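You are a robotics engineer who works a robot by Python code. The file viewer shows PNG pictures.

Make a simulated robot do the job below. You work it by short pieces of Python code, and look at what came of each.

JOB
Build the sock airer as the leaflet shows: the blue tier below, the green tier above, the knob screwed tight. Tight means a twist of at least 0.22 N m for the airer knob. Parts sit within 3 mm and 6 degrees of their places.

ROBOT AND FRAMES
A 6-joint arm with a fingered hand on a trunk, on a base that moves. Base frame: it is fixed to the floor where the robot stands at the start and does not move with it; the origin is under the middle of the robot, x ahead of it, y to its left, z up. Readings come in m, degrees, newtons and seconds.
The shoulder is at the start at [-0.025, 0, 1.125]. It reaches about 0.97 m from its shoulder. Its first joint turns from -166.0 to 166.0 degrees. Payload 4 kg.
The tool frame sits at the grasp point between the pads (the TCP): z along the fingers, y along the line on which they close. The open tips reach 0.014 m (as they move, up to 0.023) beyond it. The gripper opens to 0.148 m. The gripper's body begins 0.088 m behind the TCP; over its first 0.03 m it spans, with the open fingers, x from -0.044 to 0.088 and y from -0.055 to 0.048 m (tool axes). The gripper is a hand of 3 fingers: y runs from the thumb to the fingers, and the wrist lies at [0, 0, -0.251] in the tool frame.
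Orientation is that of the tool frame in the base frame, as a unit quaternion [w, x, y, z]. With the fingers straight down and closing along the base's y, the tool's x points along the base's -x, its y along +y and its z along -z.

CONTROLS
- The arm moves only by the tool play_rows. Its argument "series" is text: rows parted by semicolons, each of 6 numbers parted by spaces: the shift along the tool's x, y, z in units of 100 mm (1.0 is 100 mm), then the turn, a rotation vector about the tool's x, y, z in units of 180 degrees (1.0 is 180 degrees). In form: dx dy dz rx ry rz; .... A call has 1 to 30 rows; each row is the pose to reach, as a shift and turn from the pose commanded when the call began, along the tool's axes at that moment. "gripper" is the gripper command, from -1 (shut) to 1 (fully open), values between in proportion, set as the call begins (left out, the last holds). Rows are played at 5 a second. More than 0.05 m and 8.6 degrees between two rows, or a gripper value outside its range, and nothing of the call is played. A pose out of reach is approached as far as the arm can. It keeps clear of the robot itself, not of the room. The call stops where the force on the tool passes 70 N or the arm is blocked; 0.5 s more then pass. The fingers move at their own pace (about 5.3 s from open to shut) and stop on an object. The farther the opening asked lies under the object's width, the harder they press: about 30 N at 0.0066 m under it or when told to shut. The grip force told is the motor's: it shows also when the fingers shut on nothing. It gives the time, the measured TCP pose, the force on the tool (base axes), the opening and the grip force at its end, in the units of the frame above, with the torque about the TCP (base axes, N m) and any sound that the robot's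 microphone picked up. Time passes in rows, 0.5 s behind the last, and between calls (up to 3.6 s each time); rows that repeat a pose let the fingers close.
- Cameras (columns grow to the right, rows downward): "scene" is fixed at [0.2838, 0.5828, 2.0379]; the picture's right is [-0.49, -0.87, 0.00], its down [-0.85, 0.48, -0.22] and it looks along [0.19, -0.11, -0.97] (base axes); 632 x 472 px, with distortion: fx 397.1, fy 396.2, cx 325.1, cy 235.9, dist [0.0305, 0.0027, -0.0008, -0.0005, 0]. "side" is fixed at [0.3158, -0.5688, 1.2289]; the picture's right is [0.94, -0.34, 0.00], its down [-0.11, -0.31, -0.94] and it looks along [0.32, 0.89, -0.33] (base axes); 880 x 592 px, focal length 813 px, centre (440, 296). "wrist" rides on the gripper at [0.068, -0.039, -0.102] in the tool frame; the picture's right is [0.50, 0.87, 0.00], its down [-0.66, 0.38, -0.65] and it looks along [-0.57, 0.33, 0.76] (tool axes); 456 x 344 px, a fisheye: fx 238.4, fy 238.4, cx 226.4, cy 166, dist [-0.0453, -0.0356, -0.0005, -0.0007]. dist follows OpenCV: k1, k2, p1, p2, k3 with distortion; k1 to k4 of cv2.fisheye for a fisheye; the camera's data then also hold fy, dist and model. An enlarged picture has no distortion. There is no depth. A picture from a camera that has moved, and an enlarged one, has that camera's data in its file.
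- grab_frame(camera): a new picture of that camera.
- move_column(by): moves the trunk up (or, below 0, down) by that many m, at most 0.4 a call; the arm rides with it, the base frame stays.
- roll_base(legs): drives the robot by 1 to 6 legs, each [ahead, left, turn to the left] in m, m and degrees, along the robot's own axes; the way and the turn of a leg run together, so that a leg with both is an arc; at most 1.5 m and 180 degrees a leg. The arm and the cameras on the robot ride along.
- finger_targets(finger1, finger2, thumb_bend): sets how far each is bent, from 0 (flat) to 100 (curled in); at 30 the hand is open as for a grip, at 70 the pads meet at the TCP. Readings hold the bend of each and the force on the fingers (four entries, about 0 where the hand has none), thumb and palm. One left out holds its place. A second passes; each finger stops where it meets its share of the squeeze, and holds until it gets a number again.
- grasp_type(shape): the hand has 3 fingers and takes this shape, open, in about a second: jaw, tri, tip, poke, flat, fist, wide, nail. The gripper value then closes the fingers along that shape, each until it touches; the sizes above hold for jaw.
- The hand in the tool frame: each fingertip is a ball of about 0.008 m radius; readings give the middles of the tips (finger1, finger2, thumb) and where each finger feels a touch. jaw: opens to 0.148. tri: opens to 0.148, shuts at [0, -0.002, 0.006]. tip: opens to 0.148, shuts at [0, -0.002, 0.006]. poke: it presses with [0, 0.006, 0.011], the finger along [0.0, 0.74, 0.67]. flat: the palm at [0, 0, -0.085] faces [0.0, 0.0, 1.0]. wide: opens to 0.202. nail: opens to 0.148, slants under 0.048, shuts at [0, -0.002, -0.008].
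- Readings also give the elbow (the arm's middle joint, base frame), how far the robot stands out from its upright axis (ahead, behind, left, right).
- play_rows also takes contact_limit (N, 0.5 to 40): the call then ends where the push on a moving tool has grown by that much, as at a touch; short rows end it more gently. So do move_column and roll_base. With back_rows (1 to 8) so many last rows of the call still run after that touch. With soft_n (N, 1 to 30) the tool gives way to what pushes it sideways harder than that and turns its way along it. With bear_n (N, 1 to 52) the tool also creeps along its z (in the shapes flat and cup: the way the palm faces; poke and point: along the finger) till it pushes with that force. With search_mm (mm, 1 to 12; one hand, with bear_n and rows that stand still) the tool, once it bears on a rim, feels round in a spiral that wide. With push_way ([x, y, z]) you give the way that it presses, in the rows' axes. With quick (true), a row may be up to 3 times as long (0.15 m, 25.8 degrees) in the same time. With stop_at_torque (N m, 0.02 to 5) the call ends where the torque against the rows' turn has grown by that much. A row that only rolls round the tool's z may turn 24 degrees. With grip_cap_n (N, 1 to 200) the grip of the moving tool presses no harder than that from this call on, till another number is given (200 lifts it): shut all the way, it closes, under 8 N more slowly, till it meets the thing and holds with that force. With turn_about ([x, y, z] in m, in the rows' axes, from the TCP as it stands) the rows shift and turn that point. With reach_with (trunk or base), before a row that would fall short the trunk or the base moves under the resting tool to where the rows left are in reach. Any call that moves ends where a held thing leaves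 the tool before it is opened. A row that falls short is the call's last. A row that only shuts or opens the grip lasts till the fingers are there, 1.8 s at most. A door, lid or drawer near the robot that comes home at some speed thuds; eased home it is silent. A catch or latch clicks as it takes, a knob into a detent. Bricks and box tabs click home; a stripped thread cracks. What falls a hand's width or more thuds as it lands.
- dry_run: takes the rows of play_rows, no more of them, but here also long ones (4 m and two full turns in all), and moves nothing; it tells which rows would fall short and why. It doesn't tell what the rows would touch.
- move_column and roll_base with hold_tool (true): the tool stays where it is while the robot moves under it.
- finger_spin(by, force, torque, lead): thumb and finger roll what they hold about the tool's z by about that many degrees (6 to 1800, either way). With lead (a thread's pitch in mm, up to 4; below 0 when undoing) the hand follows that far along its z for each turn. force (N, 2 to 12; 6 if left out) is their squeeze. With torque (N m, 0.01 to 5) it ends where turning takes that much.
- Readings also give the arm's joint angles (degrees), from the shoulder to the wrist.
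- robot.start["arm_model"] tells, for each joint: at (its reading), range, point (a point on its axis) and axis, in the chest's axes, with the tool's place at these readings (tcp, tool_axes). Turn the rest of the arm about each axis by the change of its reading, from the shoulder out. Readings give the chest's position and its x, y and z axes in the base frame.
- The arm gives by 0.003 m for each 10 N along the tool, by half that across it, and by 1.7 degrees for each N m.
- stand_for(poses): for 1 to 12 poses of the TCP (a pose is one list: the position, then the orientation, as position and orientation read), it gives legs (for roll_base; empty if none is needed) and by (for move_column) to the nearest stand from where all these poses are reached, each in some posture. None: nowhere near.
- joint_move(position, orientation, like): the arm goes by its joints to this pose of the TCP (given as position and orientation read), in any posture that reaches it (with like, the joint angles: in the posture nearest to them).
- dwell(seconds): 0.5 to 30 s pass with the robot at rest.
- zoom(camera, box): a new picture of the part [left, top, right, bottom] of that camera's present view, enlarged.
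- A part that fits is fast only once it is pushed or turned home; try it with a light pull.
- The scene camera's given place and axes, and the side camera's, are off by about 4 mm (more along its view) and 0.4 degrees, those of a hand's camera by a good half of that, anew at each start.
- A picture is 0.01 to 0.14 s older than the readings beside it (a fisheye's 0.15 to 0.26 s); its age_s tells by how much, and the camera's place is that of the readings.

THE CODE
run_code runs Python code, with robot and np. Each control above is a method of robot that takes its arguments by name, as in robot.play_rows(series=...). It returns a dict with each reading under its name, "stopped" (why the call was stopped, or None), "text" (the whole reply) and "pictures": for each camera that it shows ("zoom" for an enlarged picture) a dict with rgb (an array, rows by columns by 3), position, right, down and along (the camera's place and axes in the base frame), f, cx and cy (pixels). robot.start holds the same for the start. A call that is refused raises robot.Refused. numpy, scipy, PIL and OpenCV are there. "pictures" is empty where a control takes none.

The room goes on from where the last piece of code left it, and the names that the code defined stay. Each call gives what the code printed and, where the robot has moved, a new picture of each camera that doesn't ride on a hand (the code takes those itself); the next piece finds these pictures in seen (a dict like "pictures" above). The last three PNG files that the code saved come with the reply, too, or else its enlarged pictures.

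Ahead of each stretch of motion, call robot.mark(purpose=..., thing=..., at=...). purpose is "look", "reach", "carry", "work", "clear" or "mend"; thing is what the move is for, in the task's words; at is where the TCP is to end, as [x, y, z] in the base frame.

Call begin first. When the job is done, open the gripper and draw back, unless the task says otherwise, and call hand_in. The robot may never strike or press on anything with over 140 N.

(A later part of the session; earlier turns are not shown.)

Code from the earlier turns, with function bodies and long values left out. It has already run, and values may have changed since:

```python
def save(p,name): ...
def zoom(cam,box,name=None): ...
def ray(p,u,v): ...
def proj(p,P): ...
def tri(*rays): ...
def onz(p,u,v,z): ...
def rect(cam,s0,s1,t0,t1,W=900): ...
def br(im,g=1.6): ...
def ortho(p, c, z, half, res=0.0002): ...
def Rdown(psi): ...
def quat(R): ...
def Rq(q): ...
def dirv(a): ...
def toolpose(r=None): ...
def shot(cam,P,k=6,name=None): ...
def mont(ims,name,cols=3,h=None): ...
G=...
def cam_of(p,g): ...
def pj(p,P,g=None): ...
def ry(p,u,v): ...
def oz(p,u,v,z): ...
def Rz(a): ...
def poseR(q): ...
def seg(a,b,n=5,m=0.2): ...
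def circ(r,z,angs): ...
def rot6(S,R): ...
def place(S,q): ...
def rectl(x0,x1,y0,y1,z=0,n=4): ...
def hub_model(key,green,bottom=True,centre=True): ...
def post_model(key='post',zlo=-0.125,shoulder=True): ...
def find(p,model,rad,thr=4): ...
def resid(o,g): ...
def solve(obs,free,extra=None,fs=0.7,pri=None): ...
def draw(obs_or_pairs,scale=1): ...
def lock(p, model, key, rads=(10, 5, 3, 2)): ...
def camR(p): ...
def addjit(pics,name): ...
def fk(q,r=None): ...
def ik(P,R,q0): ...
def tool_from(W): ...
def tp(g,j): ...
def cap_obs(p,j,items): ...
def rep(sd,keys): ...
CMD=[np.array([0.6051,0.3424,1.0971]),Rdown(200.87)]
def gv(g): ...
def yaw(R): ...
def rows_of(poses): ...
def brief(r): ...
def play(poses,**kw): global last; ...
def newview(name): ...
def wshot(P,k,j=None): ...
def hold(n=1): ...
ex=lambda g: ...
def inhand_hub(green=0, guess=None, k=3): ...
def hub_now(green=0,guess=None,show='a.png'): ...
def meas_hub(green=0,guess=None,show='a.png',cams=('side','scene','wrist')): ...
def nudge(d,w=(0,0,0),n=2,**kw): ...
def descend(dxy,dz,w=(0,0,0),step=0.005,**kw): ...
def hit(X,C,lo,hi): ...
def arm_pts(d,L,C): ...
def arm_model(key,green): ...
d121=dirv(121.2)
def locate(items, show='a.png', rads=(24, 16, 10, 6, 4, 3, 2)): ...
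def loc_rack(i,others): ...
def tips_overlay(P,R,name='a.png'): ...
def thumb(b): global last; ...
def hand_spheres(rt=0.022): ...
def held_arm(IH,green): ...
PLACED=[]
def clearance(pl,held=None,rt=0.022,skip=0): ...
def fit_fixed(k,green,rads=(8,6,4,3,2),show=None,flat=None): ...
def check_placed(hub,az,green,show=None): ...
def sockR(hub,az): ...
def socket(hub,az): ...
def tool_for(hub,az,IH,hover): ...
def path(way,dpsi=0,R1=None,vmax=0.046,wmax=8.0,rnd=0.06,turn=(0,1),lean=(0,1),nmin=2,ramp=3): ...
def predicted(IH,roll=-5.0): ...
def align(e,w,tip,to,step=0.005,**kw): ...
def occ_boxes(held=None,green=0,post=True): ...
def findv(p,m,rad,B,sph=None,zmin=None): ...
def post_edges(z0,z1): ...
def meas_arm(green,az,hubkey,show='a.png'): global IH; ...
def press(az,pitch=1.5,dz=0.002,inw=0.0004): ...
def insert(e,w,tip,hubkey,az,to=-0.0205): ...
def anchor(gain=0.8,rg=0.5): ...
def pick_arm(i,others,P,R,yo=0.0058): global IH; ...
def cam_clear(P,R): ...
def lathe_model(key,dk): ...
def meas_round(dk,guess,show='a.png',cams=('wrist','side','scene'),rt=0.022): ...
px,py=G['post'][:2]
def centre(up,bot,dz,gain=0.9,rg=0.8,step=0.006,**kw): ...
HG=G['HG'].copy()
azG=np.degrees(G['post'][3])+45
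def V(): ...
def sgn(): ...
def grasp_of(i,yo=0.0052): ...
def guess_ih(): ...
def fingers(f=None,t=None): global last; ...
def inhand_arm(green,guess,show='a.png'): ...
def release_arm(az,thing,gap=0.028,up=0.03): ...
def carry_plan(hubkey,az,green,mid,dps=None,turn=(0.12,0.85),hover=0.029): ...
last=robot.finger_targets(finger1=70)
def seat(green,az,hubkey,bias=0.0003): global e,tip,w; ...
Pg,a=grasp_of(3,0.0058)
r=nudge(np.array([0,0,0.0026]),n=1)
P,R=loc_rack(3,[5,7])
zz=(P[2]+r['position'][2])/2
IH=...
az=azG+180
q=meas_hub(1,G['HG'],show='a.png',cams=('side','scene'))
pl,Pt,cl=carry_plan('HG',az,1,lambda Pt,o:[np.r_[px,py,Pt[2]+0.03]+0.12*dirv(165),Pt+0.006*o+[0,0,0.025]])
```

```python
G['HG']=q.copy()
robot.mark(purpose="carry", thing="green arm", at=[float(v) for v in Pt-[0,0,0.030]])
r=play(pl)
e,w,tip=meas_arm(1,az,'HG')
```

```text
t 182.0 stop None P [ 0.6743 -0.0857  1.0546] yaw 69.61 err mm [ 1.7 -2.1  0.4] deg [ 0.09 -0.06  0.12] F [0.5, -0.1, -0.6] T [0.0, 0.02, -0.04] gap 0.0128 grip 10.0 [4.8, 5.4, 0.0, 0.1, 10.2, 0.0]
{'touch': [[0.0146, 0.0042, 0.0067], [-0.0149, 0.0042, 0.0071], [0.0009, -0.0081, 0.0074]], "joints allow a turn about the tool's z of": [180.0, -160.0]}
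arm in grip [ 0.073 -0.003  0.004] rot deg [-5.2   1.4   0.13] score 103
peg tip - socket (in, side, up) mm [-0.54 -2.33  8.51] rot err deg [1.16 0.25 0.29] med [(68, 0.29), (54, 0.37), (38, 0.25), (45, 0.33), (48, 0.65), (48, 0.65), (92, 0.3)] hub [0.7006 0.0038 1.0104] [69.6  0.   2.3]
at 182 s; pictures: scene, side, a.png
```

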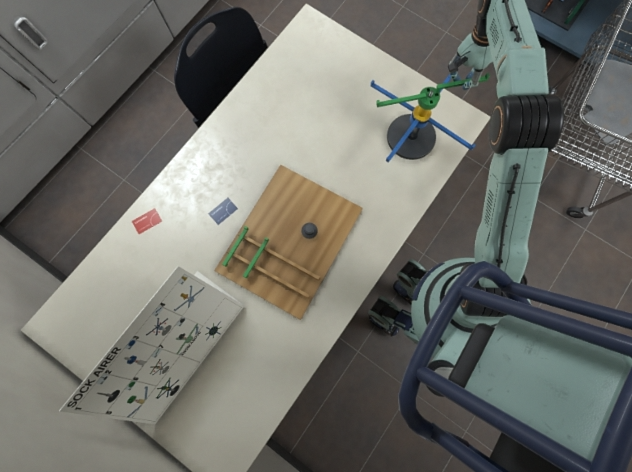

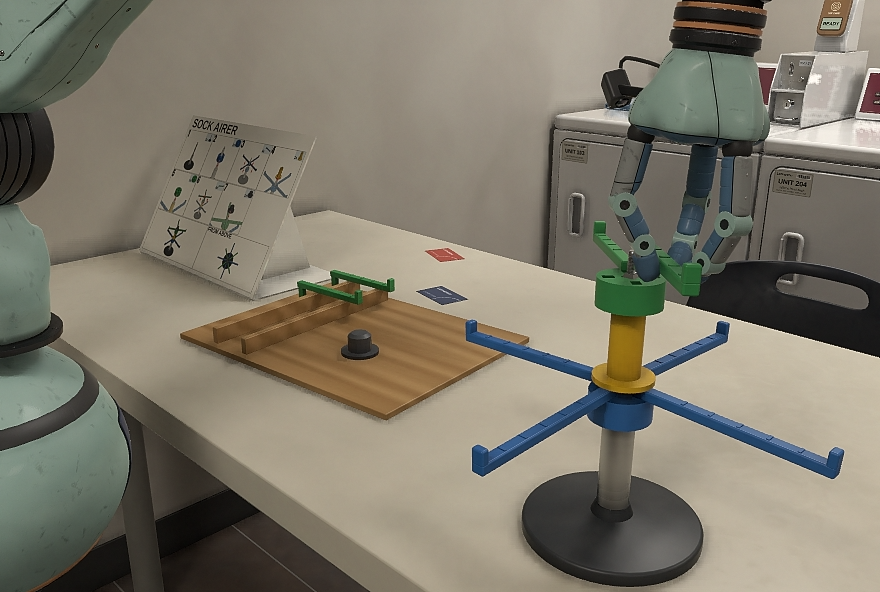

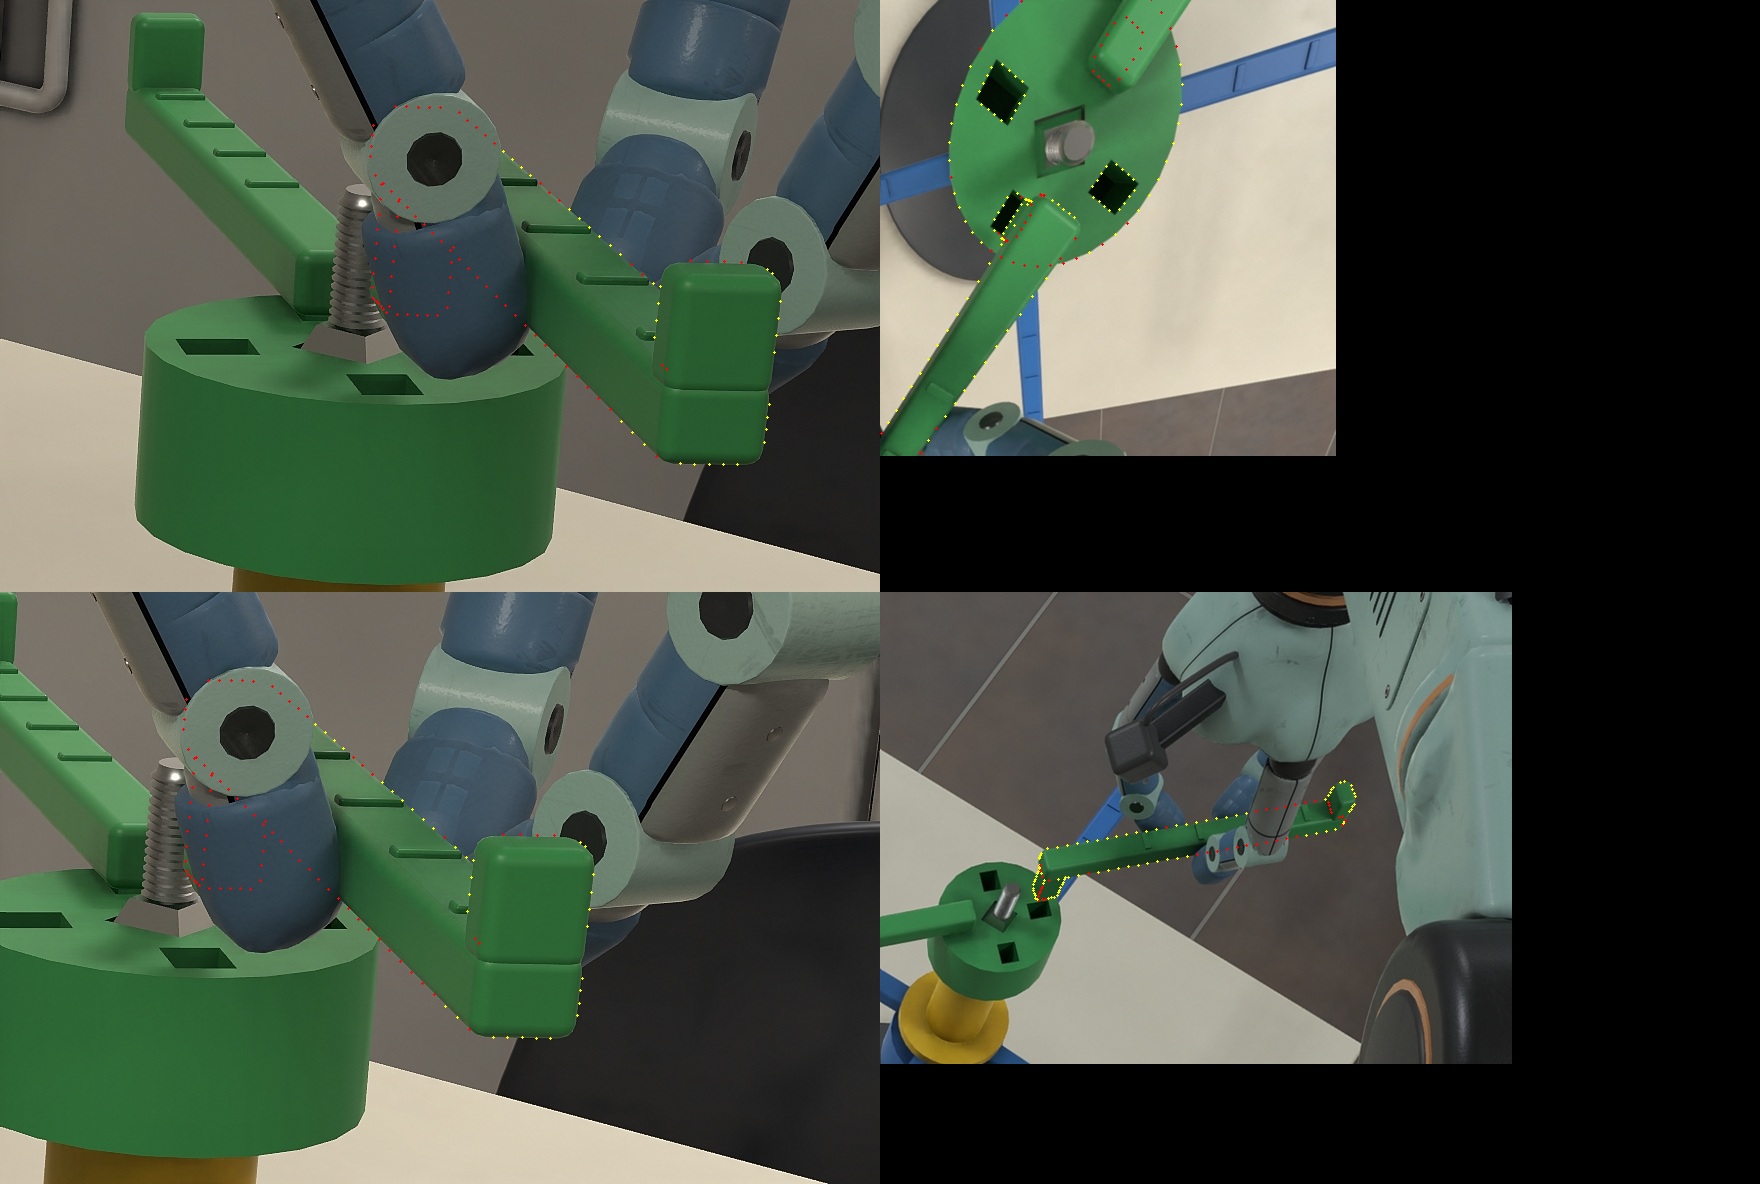

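```python
anchor()
seat(1,az,'HG')
```

```text
anchor [ 2.1 -0.4  0.8] [ 0.69 -0.31  0.22]
t 182.9 stop None P [ 0.6726 -0.0833  1.0475] yaw 69.51 err mm [ 1.4 -0.7 -1.6] deg [-0.03  0.2   0.18] F [0.0, 0.5, -0.1] T [0.01, -0.01, 0.0] gap 0.0128 grip 10.0 [4.7, 5.6, 0.1, 0.1, 10.2, 0.1]
{'touch': [[0.015, 0.0036, 0.0068], [-0.0148, 0.0037, 0.0071], [-0.0005, -0.0082, 0.0085]], "joints allow a turn about the tool's z of": [180.0, -160.0]}
arm in grip [ 0.073  -0.0028  0.0043] rot deg [-4.91  1.54  0.08] score 100
peg tip - socket (in, side, up) mm [ 0.99 -0.07  3.07] rot err deg [ 0.1  -0.23  0.48] med [(61, 0.24), (50, 0.41), (37, 0.32), (47, 0.37), (51, 0.47), (50, 0.47), (92, 0.28)] hub [0.7006 0.0038 1.0104] [69.5  0.1  2.3]
t 185.0 stop None P [ 0.6696 -0.0871  1.0239] yaw 69.39 err mm [-1.  -3.1 -1.6] deg [0.07 0.26 0.06] F [-0.1, -0.3, 0.0] T [0.03, 0.0, 0.01] gap 0.0128 grip 7.8 [2.9, 4.7, 0.0, 0.0, 7.8, 0.0]
{'touch': [[0.0152, 0.0043, 0.0068], [-0.0156, 0.0038, 0.0072], [0.0001, -0.0079, 0.008]], "joints allow a turn about the tool's z of": [180.0, -160.0]}
arm in grip [ 0.0717 -0.0026  0.0031] rot deg [-5.19  0.17  0.01] score 101
peg tip - socket (in, side, up) mm [ -0.94   0.23 -20.18] rot err deg [0.15 1.18 0.28] med [(68, 0.3), (30, 0.25), (39, 0.31), (47, 0.22), (49, 0.38), (48, 0.37), (61, 0.52)] hub [0.7002 0.0033 1.0099] [69.3  0.   0.7]
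at 185 s; pictures: scene, side, a.png, b.png
```

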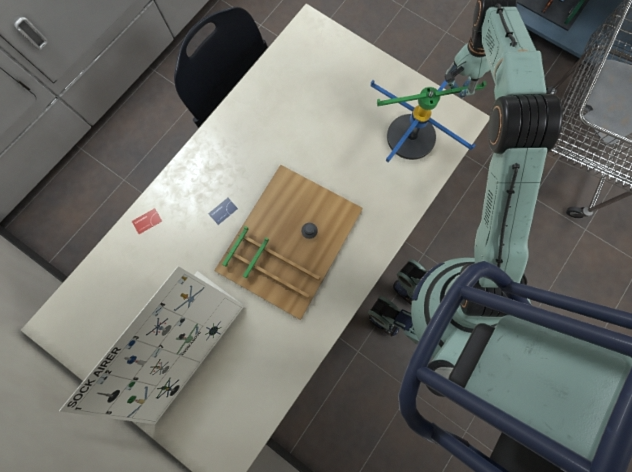

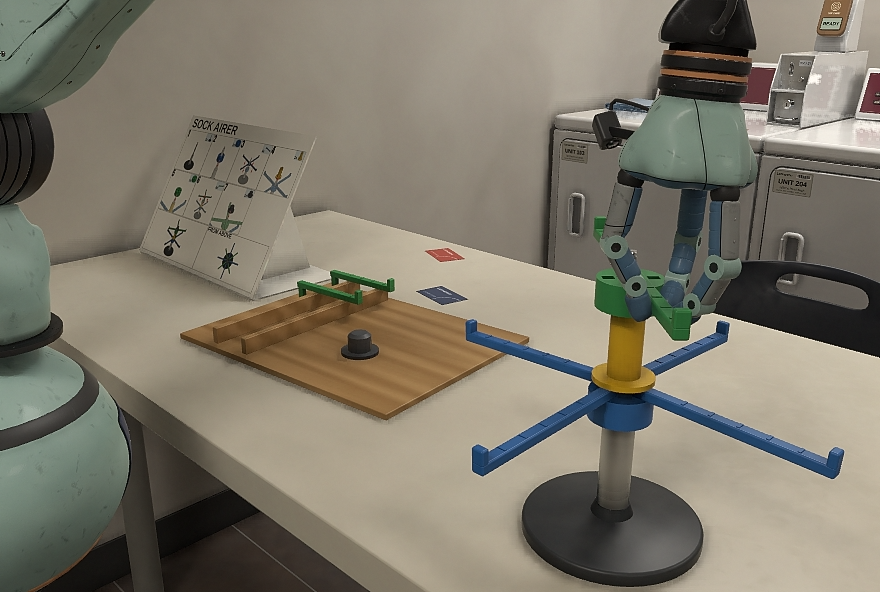

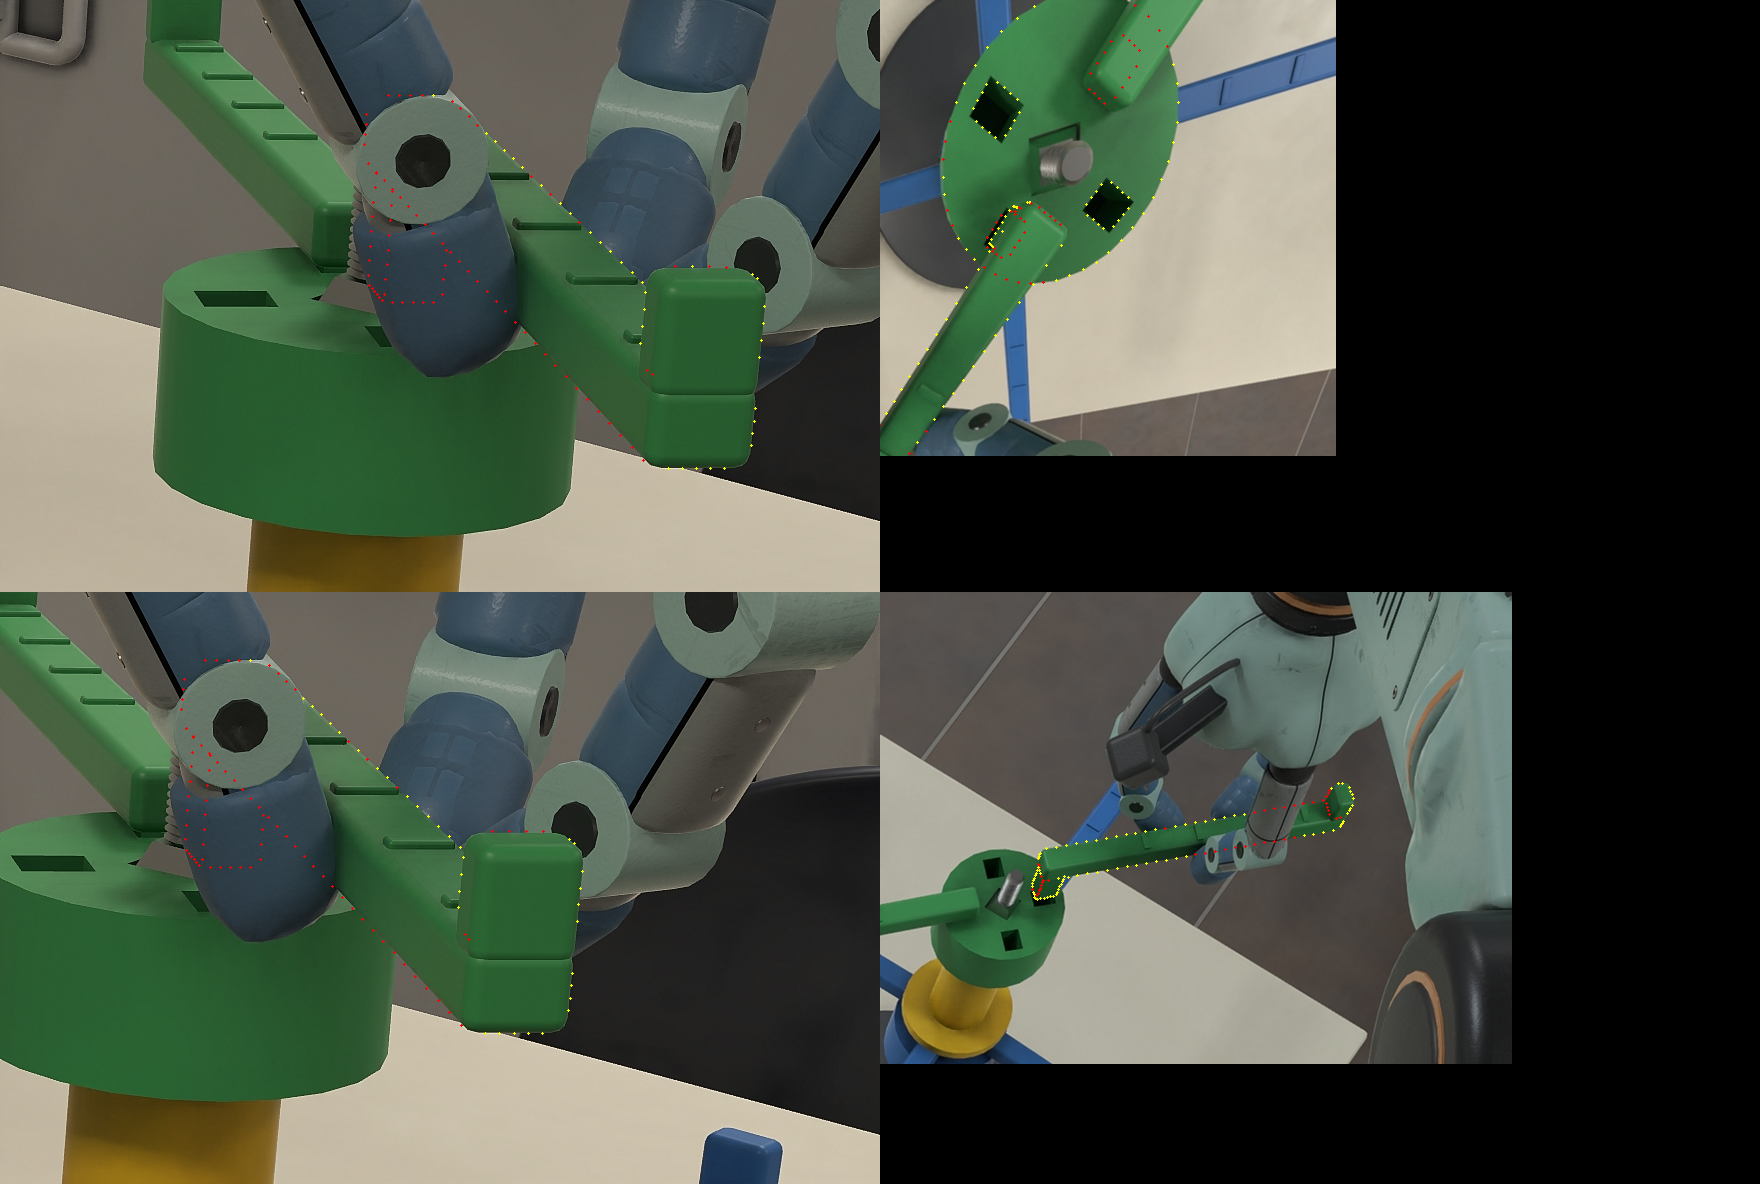

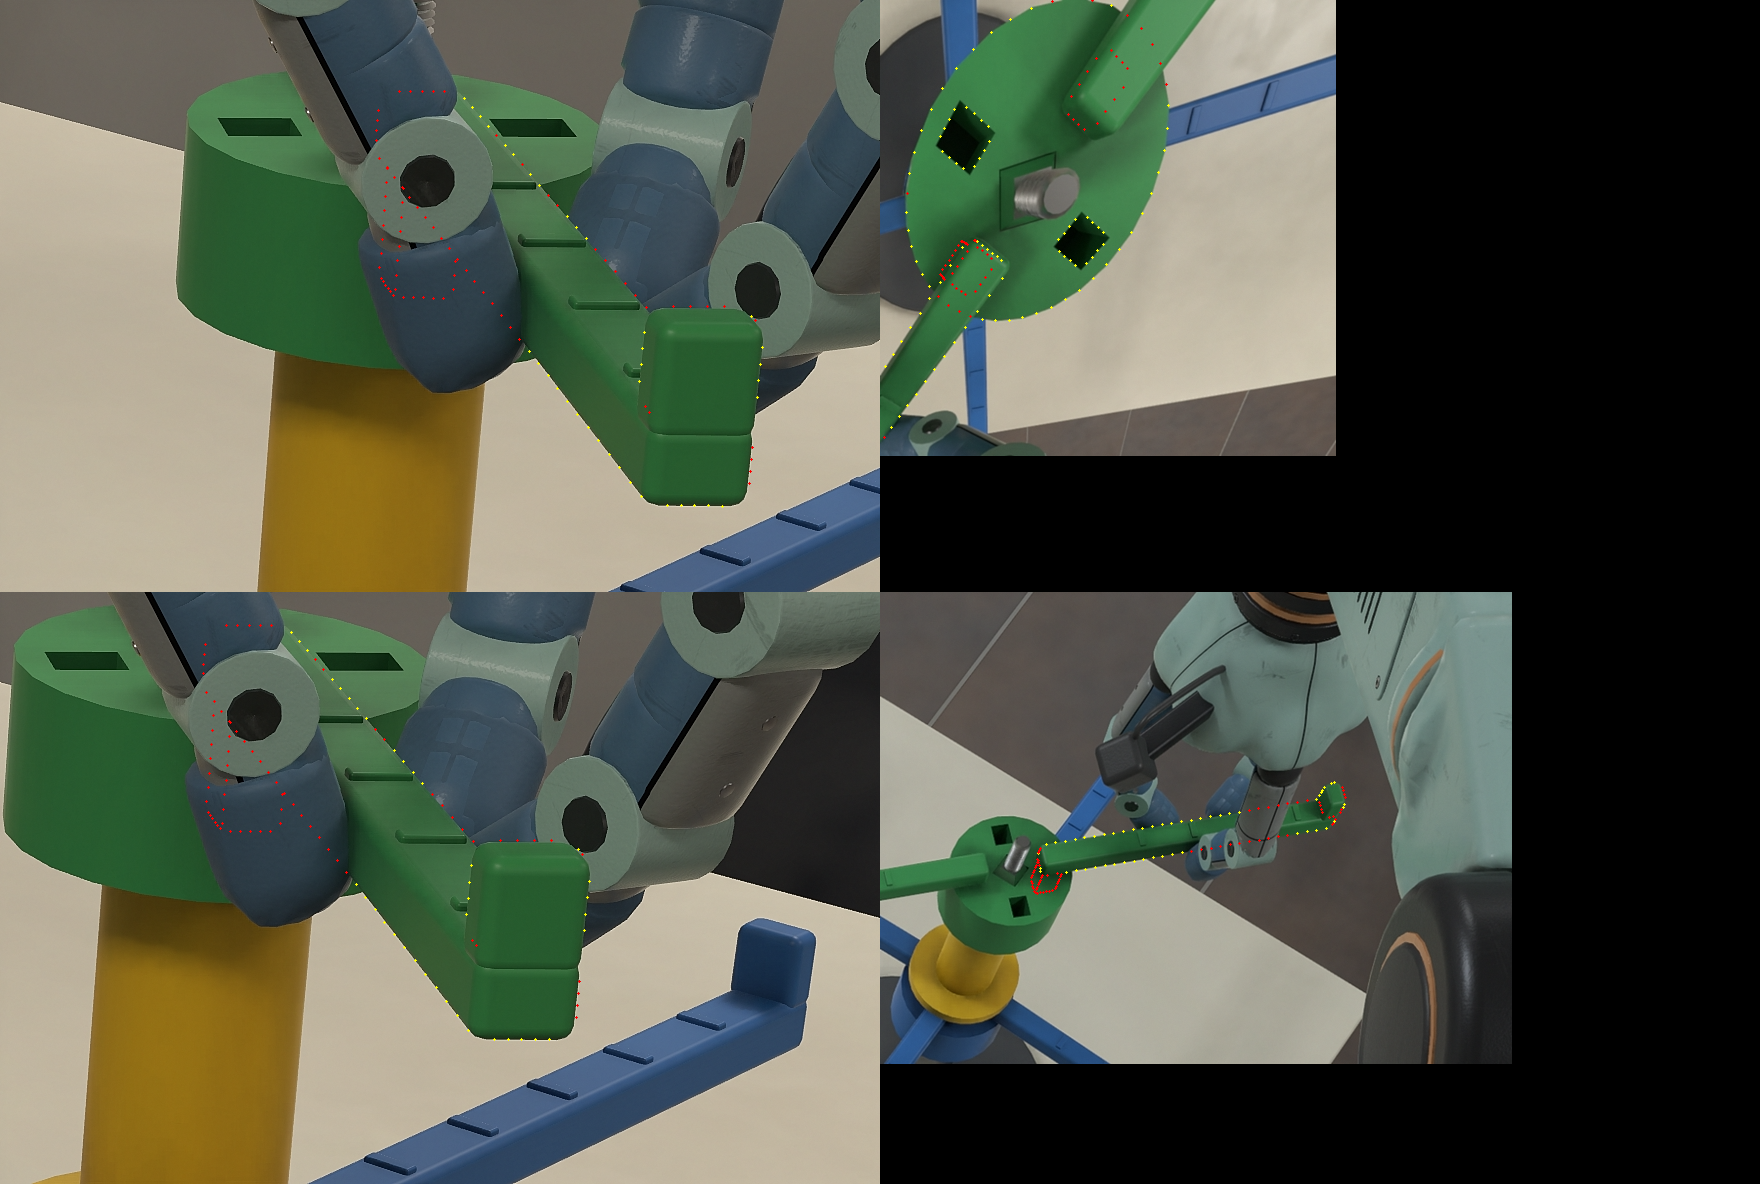

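```python
release_arm(az,'green arm',gap=0.027)
PLACED.append((socket(HG,az)+[0,0,.005],socket(HG,az)+0.131*dirv(az)))
Pg,a=grasp_of(5,0.0058)
dps=(a-yaw(CMD[1])+180)%360-180
pl=path([np.r_[px,py,CMD[0][2]+0.035]+0.07*dirv(175),Pg+[0,0,0.10],Pg+[0,0,0.019]],dpsi=dps,R1=Rdown(a),turn=(0.05,0.85),lean=(0,0.6))
print(len(pl),dps,clearance(pl));print(robot.dry_run(series=rows_of(pl))['text'][:200])
```

```text
t 187.2 stop None P [ 0.6711 -0.0917  1.0525] yaw 69.46 err mm [-0.4 -1.  -3. ] deg [0.07 0.26 0.12] F [-0.6, 0.4, 0.3] T [0.01, 0.04, -0.02] gap 0.0272 grip 0.0 [0.0, 0.1, 0.0, 0.0, 0.0, 0.0]
{"joints allow a turn about the tool's z of": [180.0, -160.0]}
22 51.86701943945212 {'post': (0.034, 2), 'rack': (-0.011, 21), 'stack': (0.041, 2), 'arm4': (0.057, 3), 'arm5': (0.017, 0)}
every row is in reach
fingertips at the last pose, as now bent (base frame): [[0.589, 0.686, 0.813], [0.609, 0.654, 0.813], [0.571, 0.653, 0.813]]
at 187 s; pictures: scene, side
```

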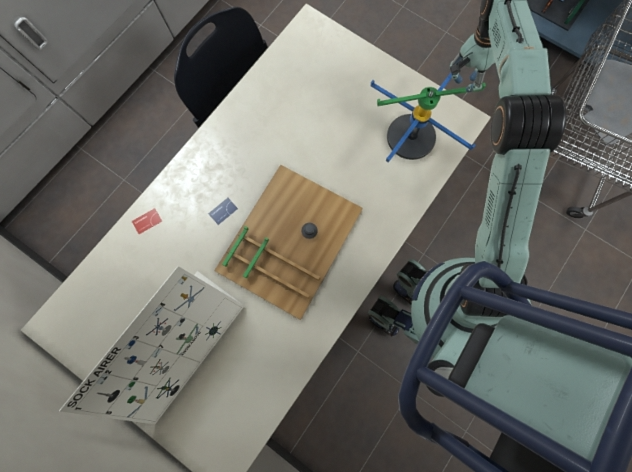

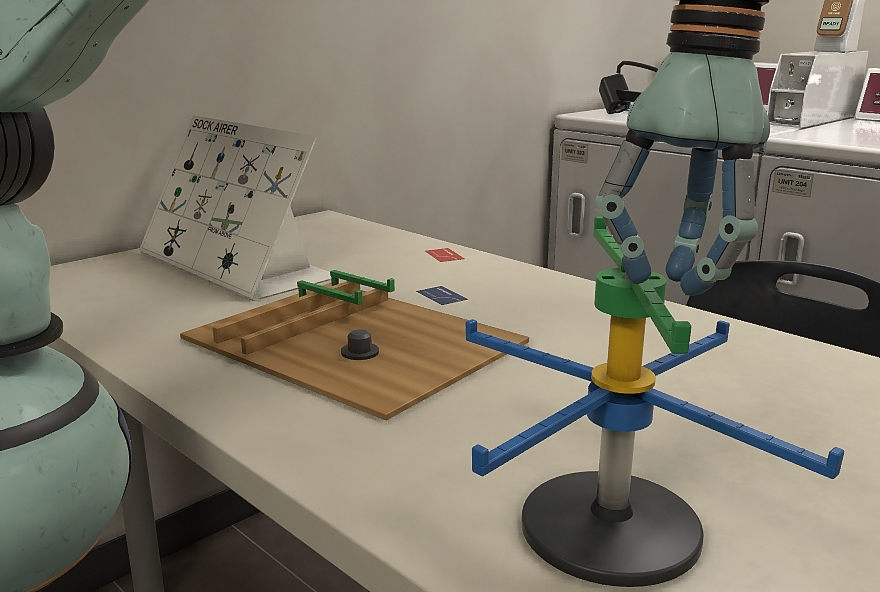

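```python
pl=path([np.r_[px,py,CMD[0][2]+0.035]+0.07*dirv(175),Pg+[0,0,0.10],Pg+[0,0,0.022]],dpsi=dps,R1=Rdown(a),turn=(0.05,0.85),lean=(0,0.6))
def pick_arm(i,others,P,R,yo=0.0058):
    global IH
    P=P.copy();P[2]=0.4*P[2]+0.6*last['position'][2]
    Pg,a=grasp_of(i,yo);d=Pg-P+[0,0,0.0002]-0.0003*d121
    r=descend(d[:2]*0.9,d[2],step=0.005,contact_limit=5)
    P,R=loc_rack(i,others);P[2]=0.4*P[2]+0.6*r['position'][2];b=R.T@(G['a%d'%i][:3]-P);print('bar in tool',b)
    if r['stopped'] is None and abs(P[2]-Pg[2]-0.0002)<0.002:
        anchor(0.6,0.4)
        fingers(65,70)
        IH=inhand_arm(i%2,guess_ih());return True
    return False
robot.mark(purpose="reach", thing="green arm", at=[float(v) for v in Pg])
play(pl)
P,R=loc_rack(5,[7]);print(P-Pg)
if np.linalg.norm((P-Pg)[:2])<0.007: ok=pick_arm(5,[7],P,R);print(ok)
```

```text
t 192.1 stop None P [0.5901 0.6674 0.822 ] yaw 120.77 err mm [ 0.4  0.4 -3.5] deg [-0.09  0.31 -0.43] F [-0.1, 0.1, -0.2] T [-0.01, 0.04, -0.04] gap 0.0272 grip 0.0 [0.1, 0.0, 0.0, 0.1, 0.0, 0.1]
{"joints allow a turn about the tool's z of": [150.0, -190.0]}
tool [0.5902 0.6695 0.8215] yaw 121.01 z [-0.0058 -0.0022] jt [ 0.0008  0.0015 -0.0003 -0.0028  0.0034  0.0029] med [np.float64(0.29), np.float64(0.39), np.float64(0.36)] vs CMD [ 0.5  2.5 -4.1]
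[0.0005 0.0025 0.0179]
t 193.2 stop None P [0.5906 0.6609 0.8046] yaw 120.77 err mm [ 1.1 -3.7 -2.9] deg [-0.09  0.31 -0.43] F [-0.3, -0.3, -0.6] T [0.0, -0.02, 0.03] gap 0.0272 grip 0.1 [0.0, 0.1, 0.1, 0.0, 0.0, 0.0]
{"joints allow a turn about the tool's z of": [150.0, -190.0]}
tool [0.5897 0.6652 0.8069] yaw 121.00 z [-0.0052 -0.0005] jt [-0.0022  0.0018  0.0016  0.0002  0.002   0.0032] med [np.float64(0.21), np.float64(0.45), np.float64(0.37)] vs CMD [ 0.2  0.7 -0.6]
bar in tool [ 0.074  -0.0051  0.0055]
anchor [ 0.2  0.7 -0.6] [-0.03  0.3  -0.19]
t 194.5 stop None P [0.5892 0.6607 0.8053] yaw 120.77 err mm [-0.4 -4.3 -1.9] deg [-0.08  0.19 -0.35] F [-0.1, 0.1, 1.9] T [0.0, 0.03, 0.0] gap 0.0129 grip 7.6 [3.5, 3.8, 0.0, 0.1, 8.0, 0.0]
{'mean force': [-0.13, -0.21, 0.75], 'touch': [[0.015, 0.0035, 0.0064], [-0.0164, 0.0038, 0.0067], [0.0001, -0.0085, 0.0082]]}
[[0.015, 0.0103, 0.0058], [-0.0149, 0.0094, 0.0069], [0.0005, -0.0141, 0.0092]] [65.0, 64.0, 70.0]
arm in grip [ 0.0751 -0.0033  0.0052] rot deg [-2.54  0.1  -0.01] score 110
True
at 194 s; pictures: scene, side, a.png
```

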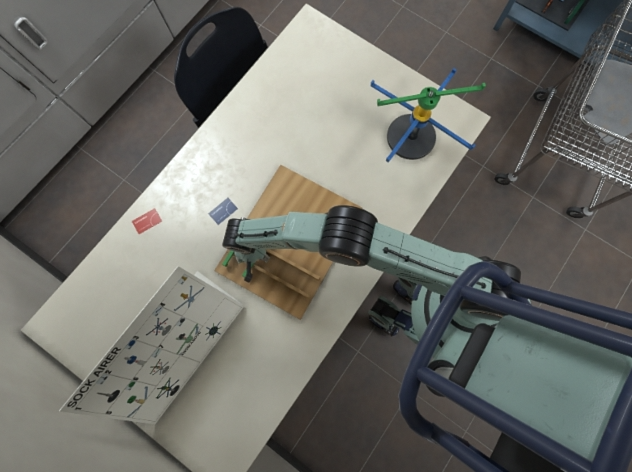

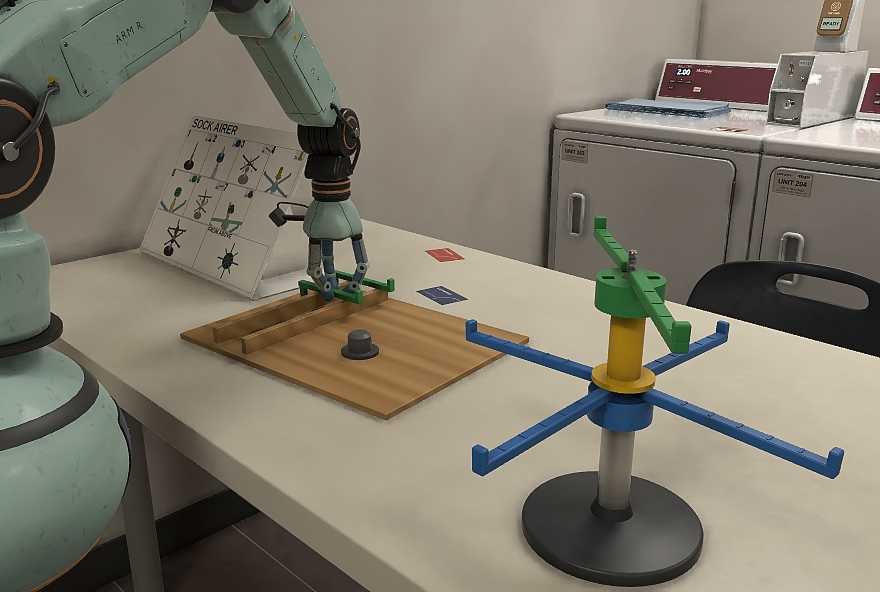

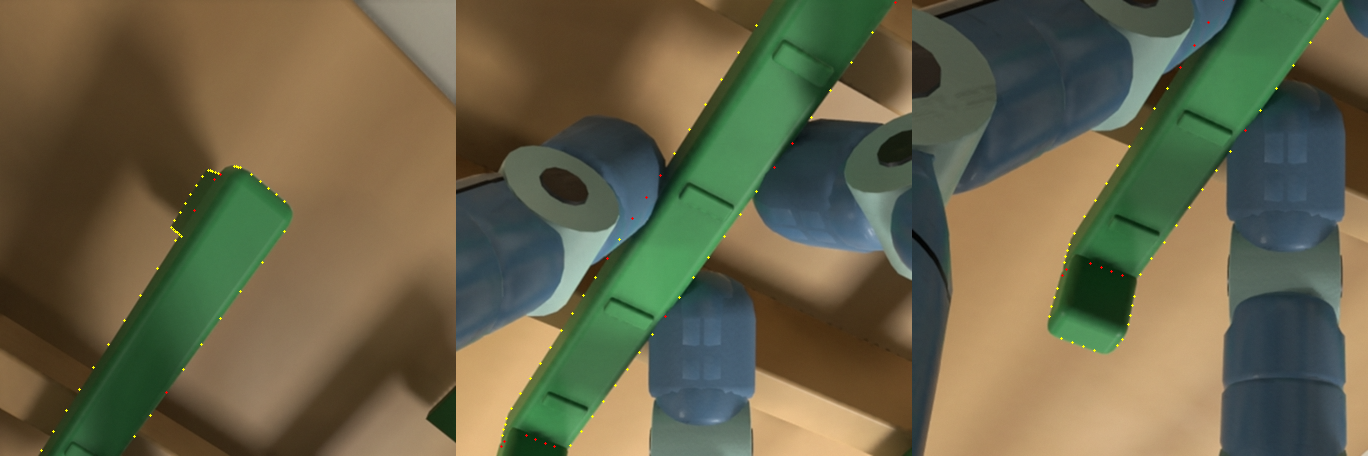

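```python
az=azG+270
check_placed(HG,azG,1);check_placed(HG,azG+180,1)
q=meas_hub(1,G['HG'],show='a.png',cams=('side','scene'));print(q-G['HG'])
G['HG']=q.copy()
pl,Pt,cl=carry_plan('HG',az,1,lambda Pt,o:[np.r_[px,py,Pt[2]+0.04]+0.20*dirv(65),Pt+0.006*o+[0,0,0.03]])
print(Pt,[np.round(p,3) for p,_ in pl[-9:]])
```

```text
placed az 70: off mm [-0.65  0.73 -0.12] yaw,roll,pitch [ 0.03  0.31 -2.29] 196
placed az 250: off mm [-0.7  -0.25  0.12] yaw,roll,pitch [-0.13 -0.42 -2.23] 216
hub [0.7002 0.003  1.0097] off mm [-0.05 -0.13] sd [0.05 0.07 0.03] yaw 44.8 up [0.0003 0.0009]
[ 0.     -0.0003 -0.0002  0.0014 -0.0005 -0.012 ]
23 dpsi 38 {'post': (0.006, 22), 'stack': (0.007, 22), 'arm4': (0.016, 22), 'arm5': (0.016, 22)}
every row is in reach
fingertips at the last pose, as now bent (base frame): [[0.78, -0.016, 1.046], [0.808, -0.026, 1.044], [0.786, -0.043, 1.044]]
[ 0.79   -0.0269  1.0536] [array([0.765, 0.234, 1.079]), array([0.778, 0.191, 1.088]), array([0.786, 0.146, 1.091]), array([0.789, 0.101, 1.09 ]), array([0.791, 0.055, 1.088]), array([0.794, 0.009, 1.085]), array([ 0.794, -0.022,  1.077]), array([ 0.792, -0.028,  1.06 ]), array([ 0.791, -0.027,  1.054])]
at 194 s; pictures: scene, side, a.png
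```

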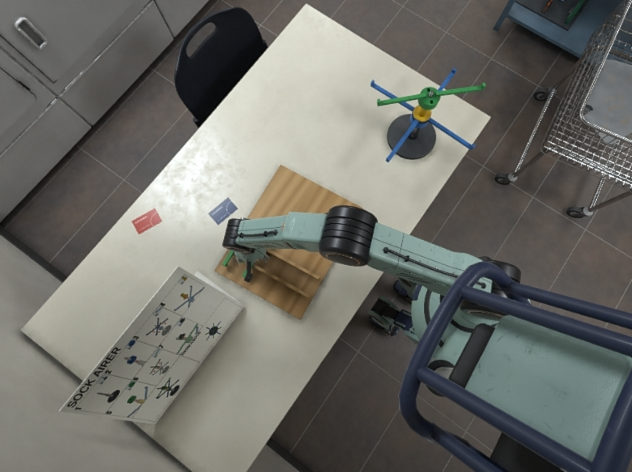

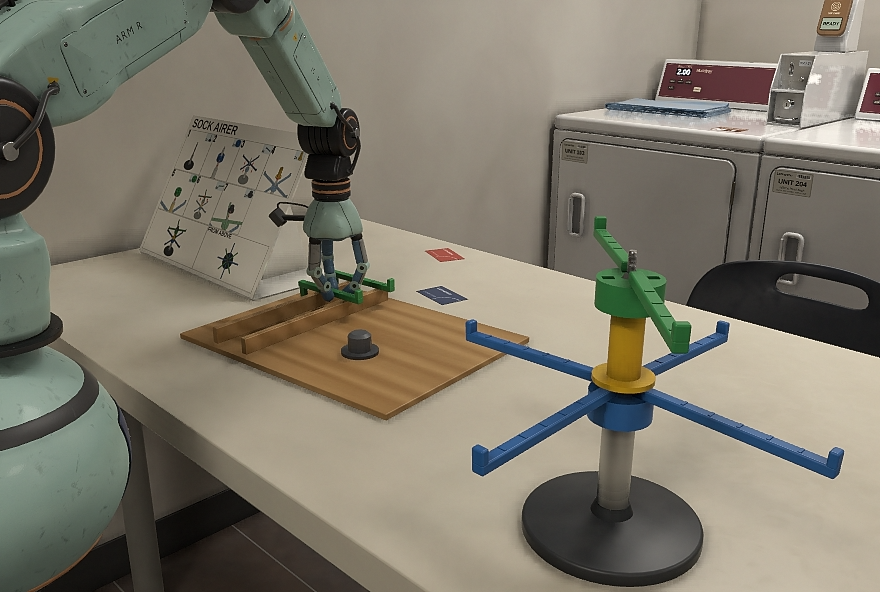

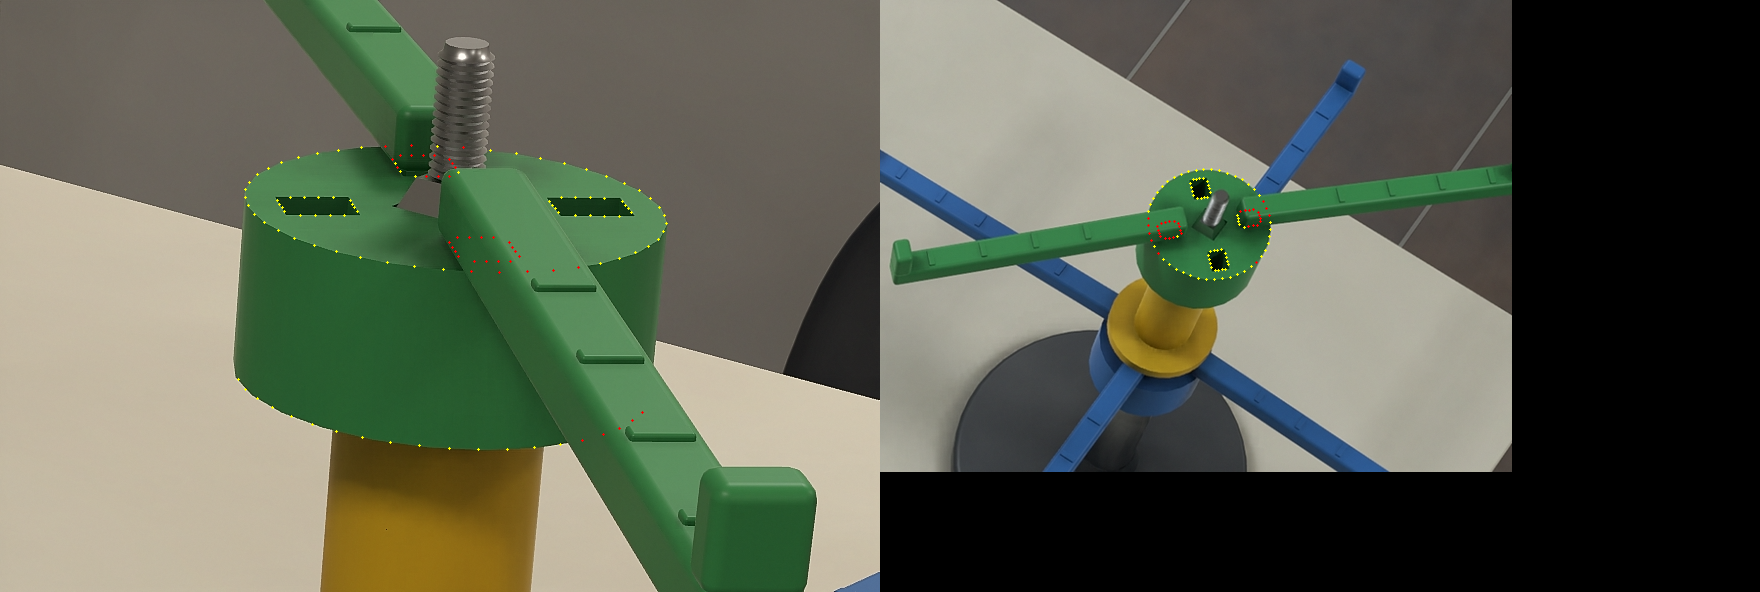

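```python
robot.mark(purpose="carry", thing="green arm", at=[float(v) for v in Pt-[0,0,0.030]])
r=play(pl)
e,w,tip=meas_arm(1,az,'HG')
```

```text
t 199.5 stop None P [ 0.7883 -0.0297  1.052 ] yaw 159.60 err mm [-2.7 -2.4 -1.6] deg [-0.1   0.04  0.17] F [0.3, 0.6, -0.2] T [0.02, -0.02, 0.02] gap 0.0125 grip 9.8 [4.7, 5.2, 0.1, 0.0, 9.9, 0.0]
{'touch': [[0.0152, 0.0042, 0.0067], [-0.0151, 0.0037, 0.0068], [0.0, -0.0081, 0.0081]], "joints allow a turn about the tool's z of": [260.0, -80.0]}
arm in grip [ 0.0756 -0.0022  0.0061] rot deg [-2.62  0.71 -0.05] score 95
peg tip - socket (in, side, up) mm [-0.23 -0.82  7.75] rot err deg [0.37 0.03 0.23] med [(44, 0.3), (47, 0.38), (35, 0.57), (40, 0.57), (71, 0.43), (44, 0.63), (64, 0.34)] hub [0.7002 0.0029 1.0098] [69.5  0.   0.1]
at 199 s; pictures: scene, side, a.png
```

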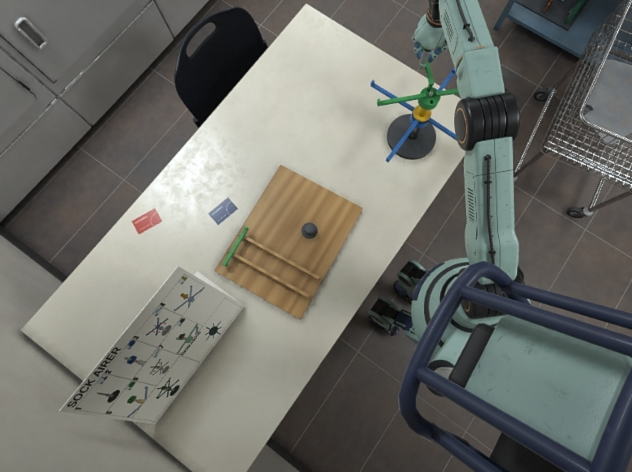

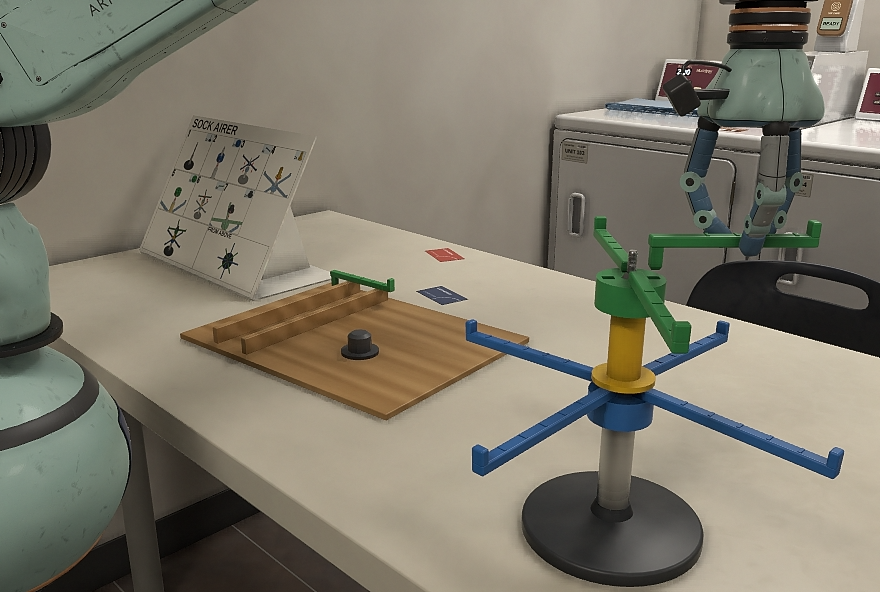

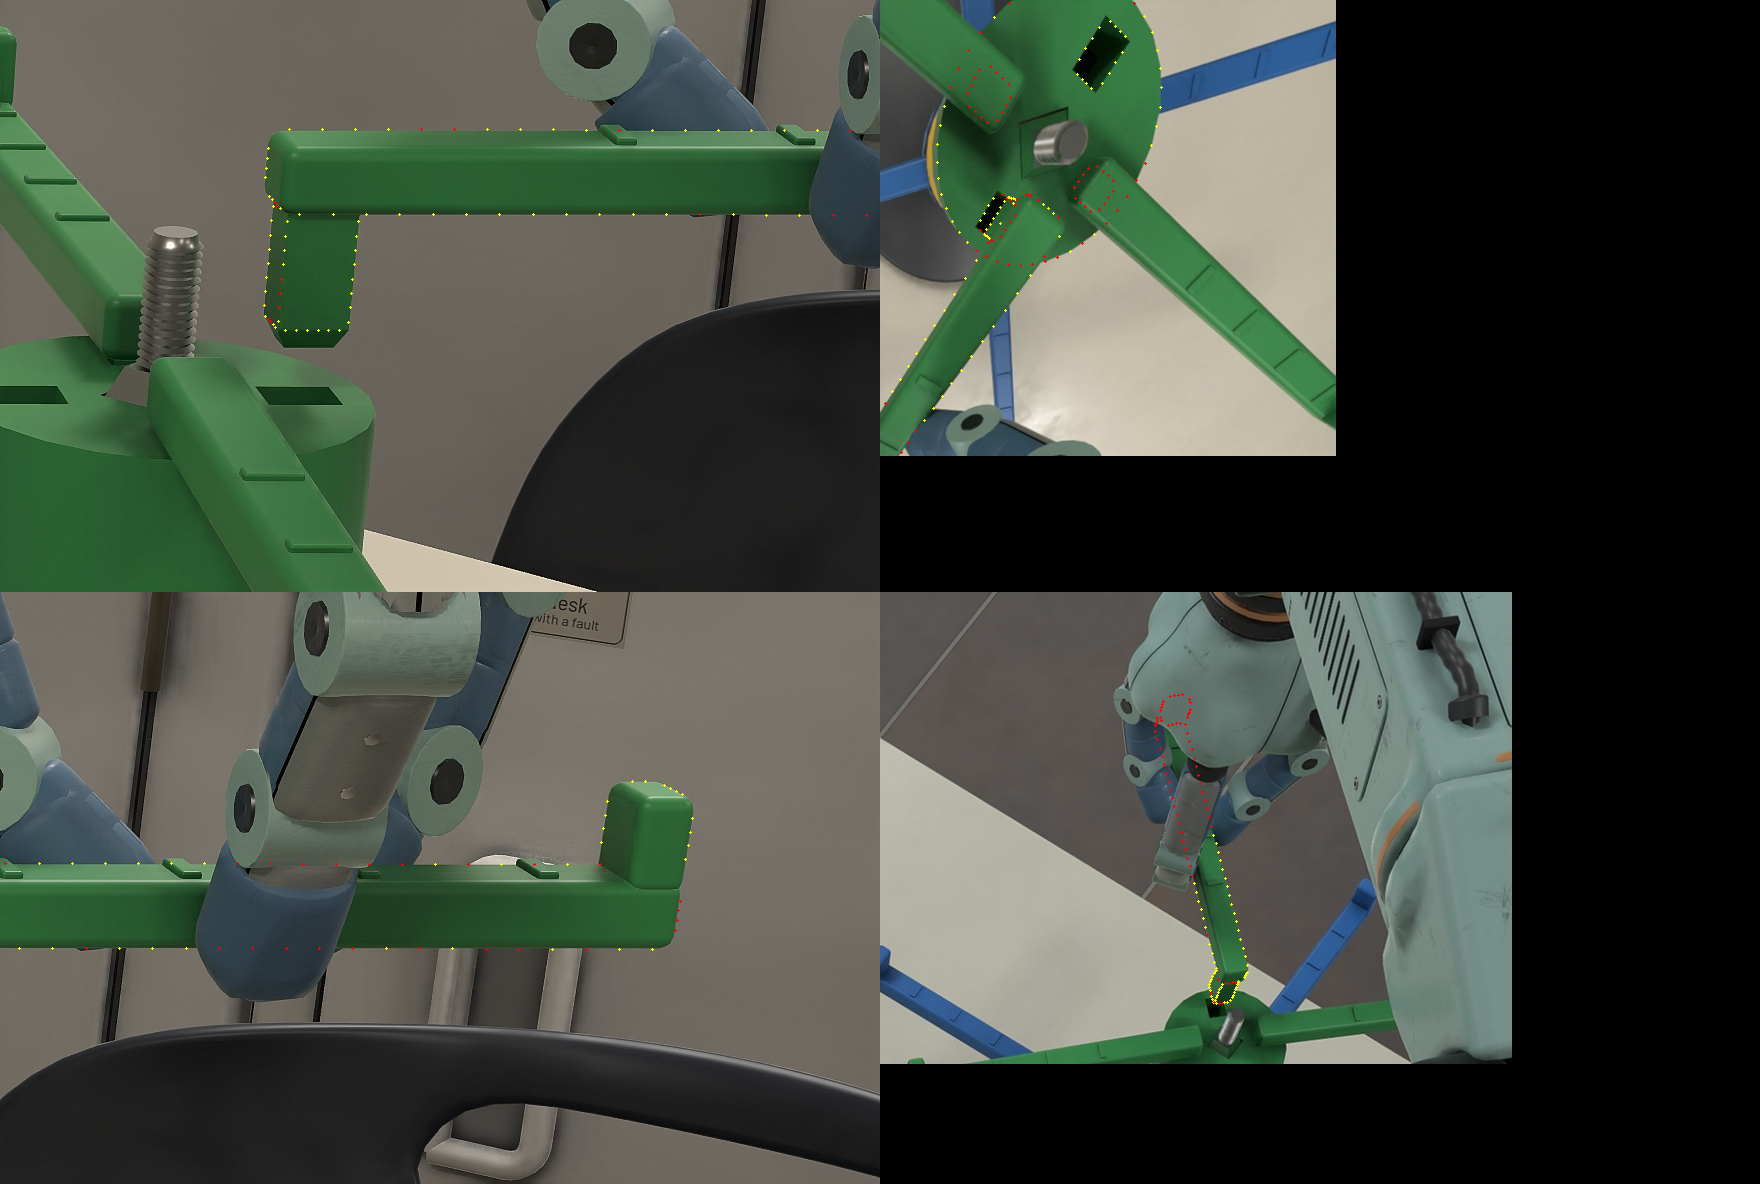

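```python
anchor()
r=insert(e-0.0004*dirv(az),w,tip,'HG',az)
e,w,tip=meas_arm(1,az,'HG','b.png')
```

```text
anchor [-0.2  0.5 -1. ] [0.21 0.31 0.27]
t 202.0 stop None P [ 0.7914 -0.0292  1.023 ] yaw 159.51 err mm [ 0.7 -1.7 -1.6] deg [-0.34  0.09 -0.06] F [-1.9, 0.3, -0.3] T [0.03, 0.05, -0.01] gap 0.0127 grip 8.1 [4.3, 4.0, 0.0, 0.0, 8.1, 0.0]
{'touch': [[0.0148, 0.0033, 0.0069], [-0.0151, 0.0044, 0.0076], [0.0003, -0.0074, 0.0078]], "joints allow a turn about the tool's z of": [260.0, -80.0]}
arm in grip [ 0.0752 -0.0028  0.0002] rot deg [-4.15 -3.94  0.15] score 96
peg tip - socket (in, side, up) mm [  0.18   0.01 -17.5 ] rot err deg [ 0.55 -2.01  0.31] med [(46, 0.42), (29, 0.3), (36, 0.41), (42, 0.4), (42, 0.55), (44, 0.37), (34, 0.21)] hub [0.7008 0.003  1.0099] [69.3  0.3  0.1]
at 202 s; pictures: scene, side, b.png
```

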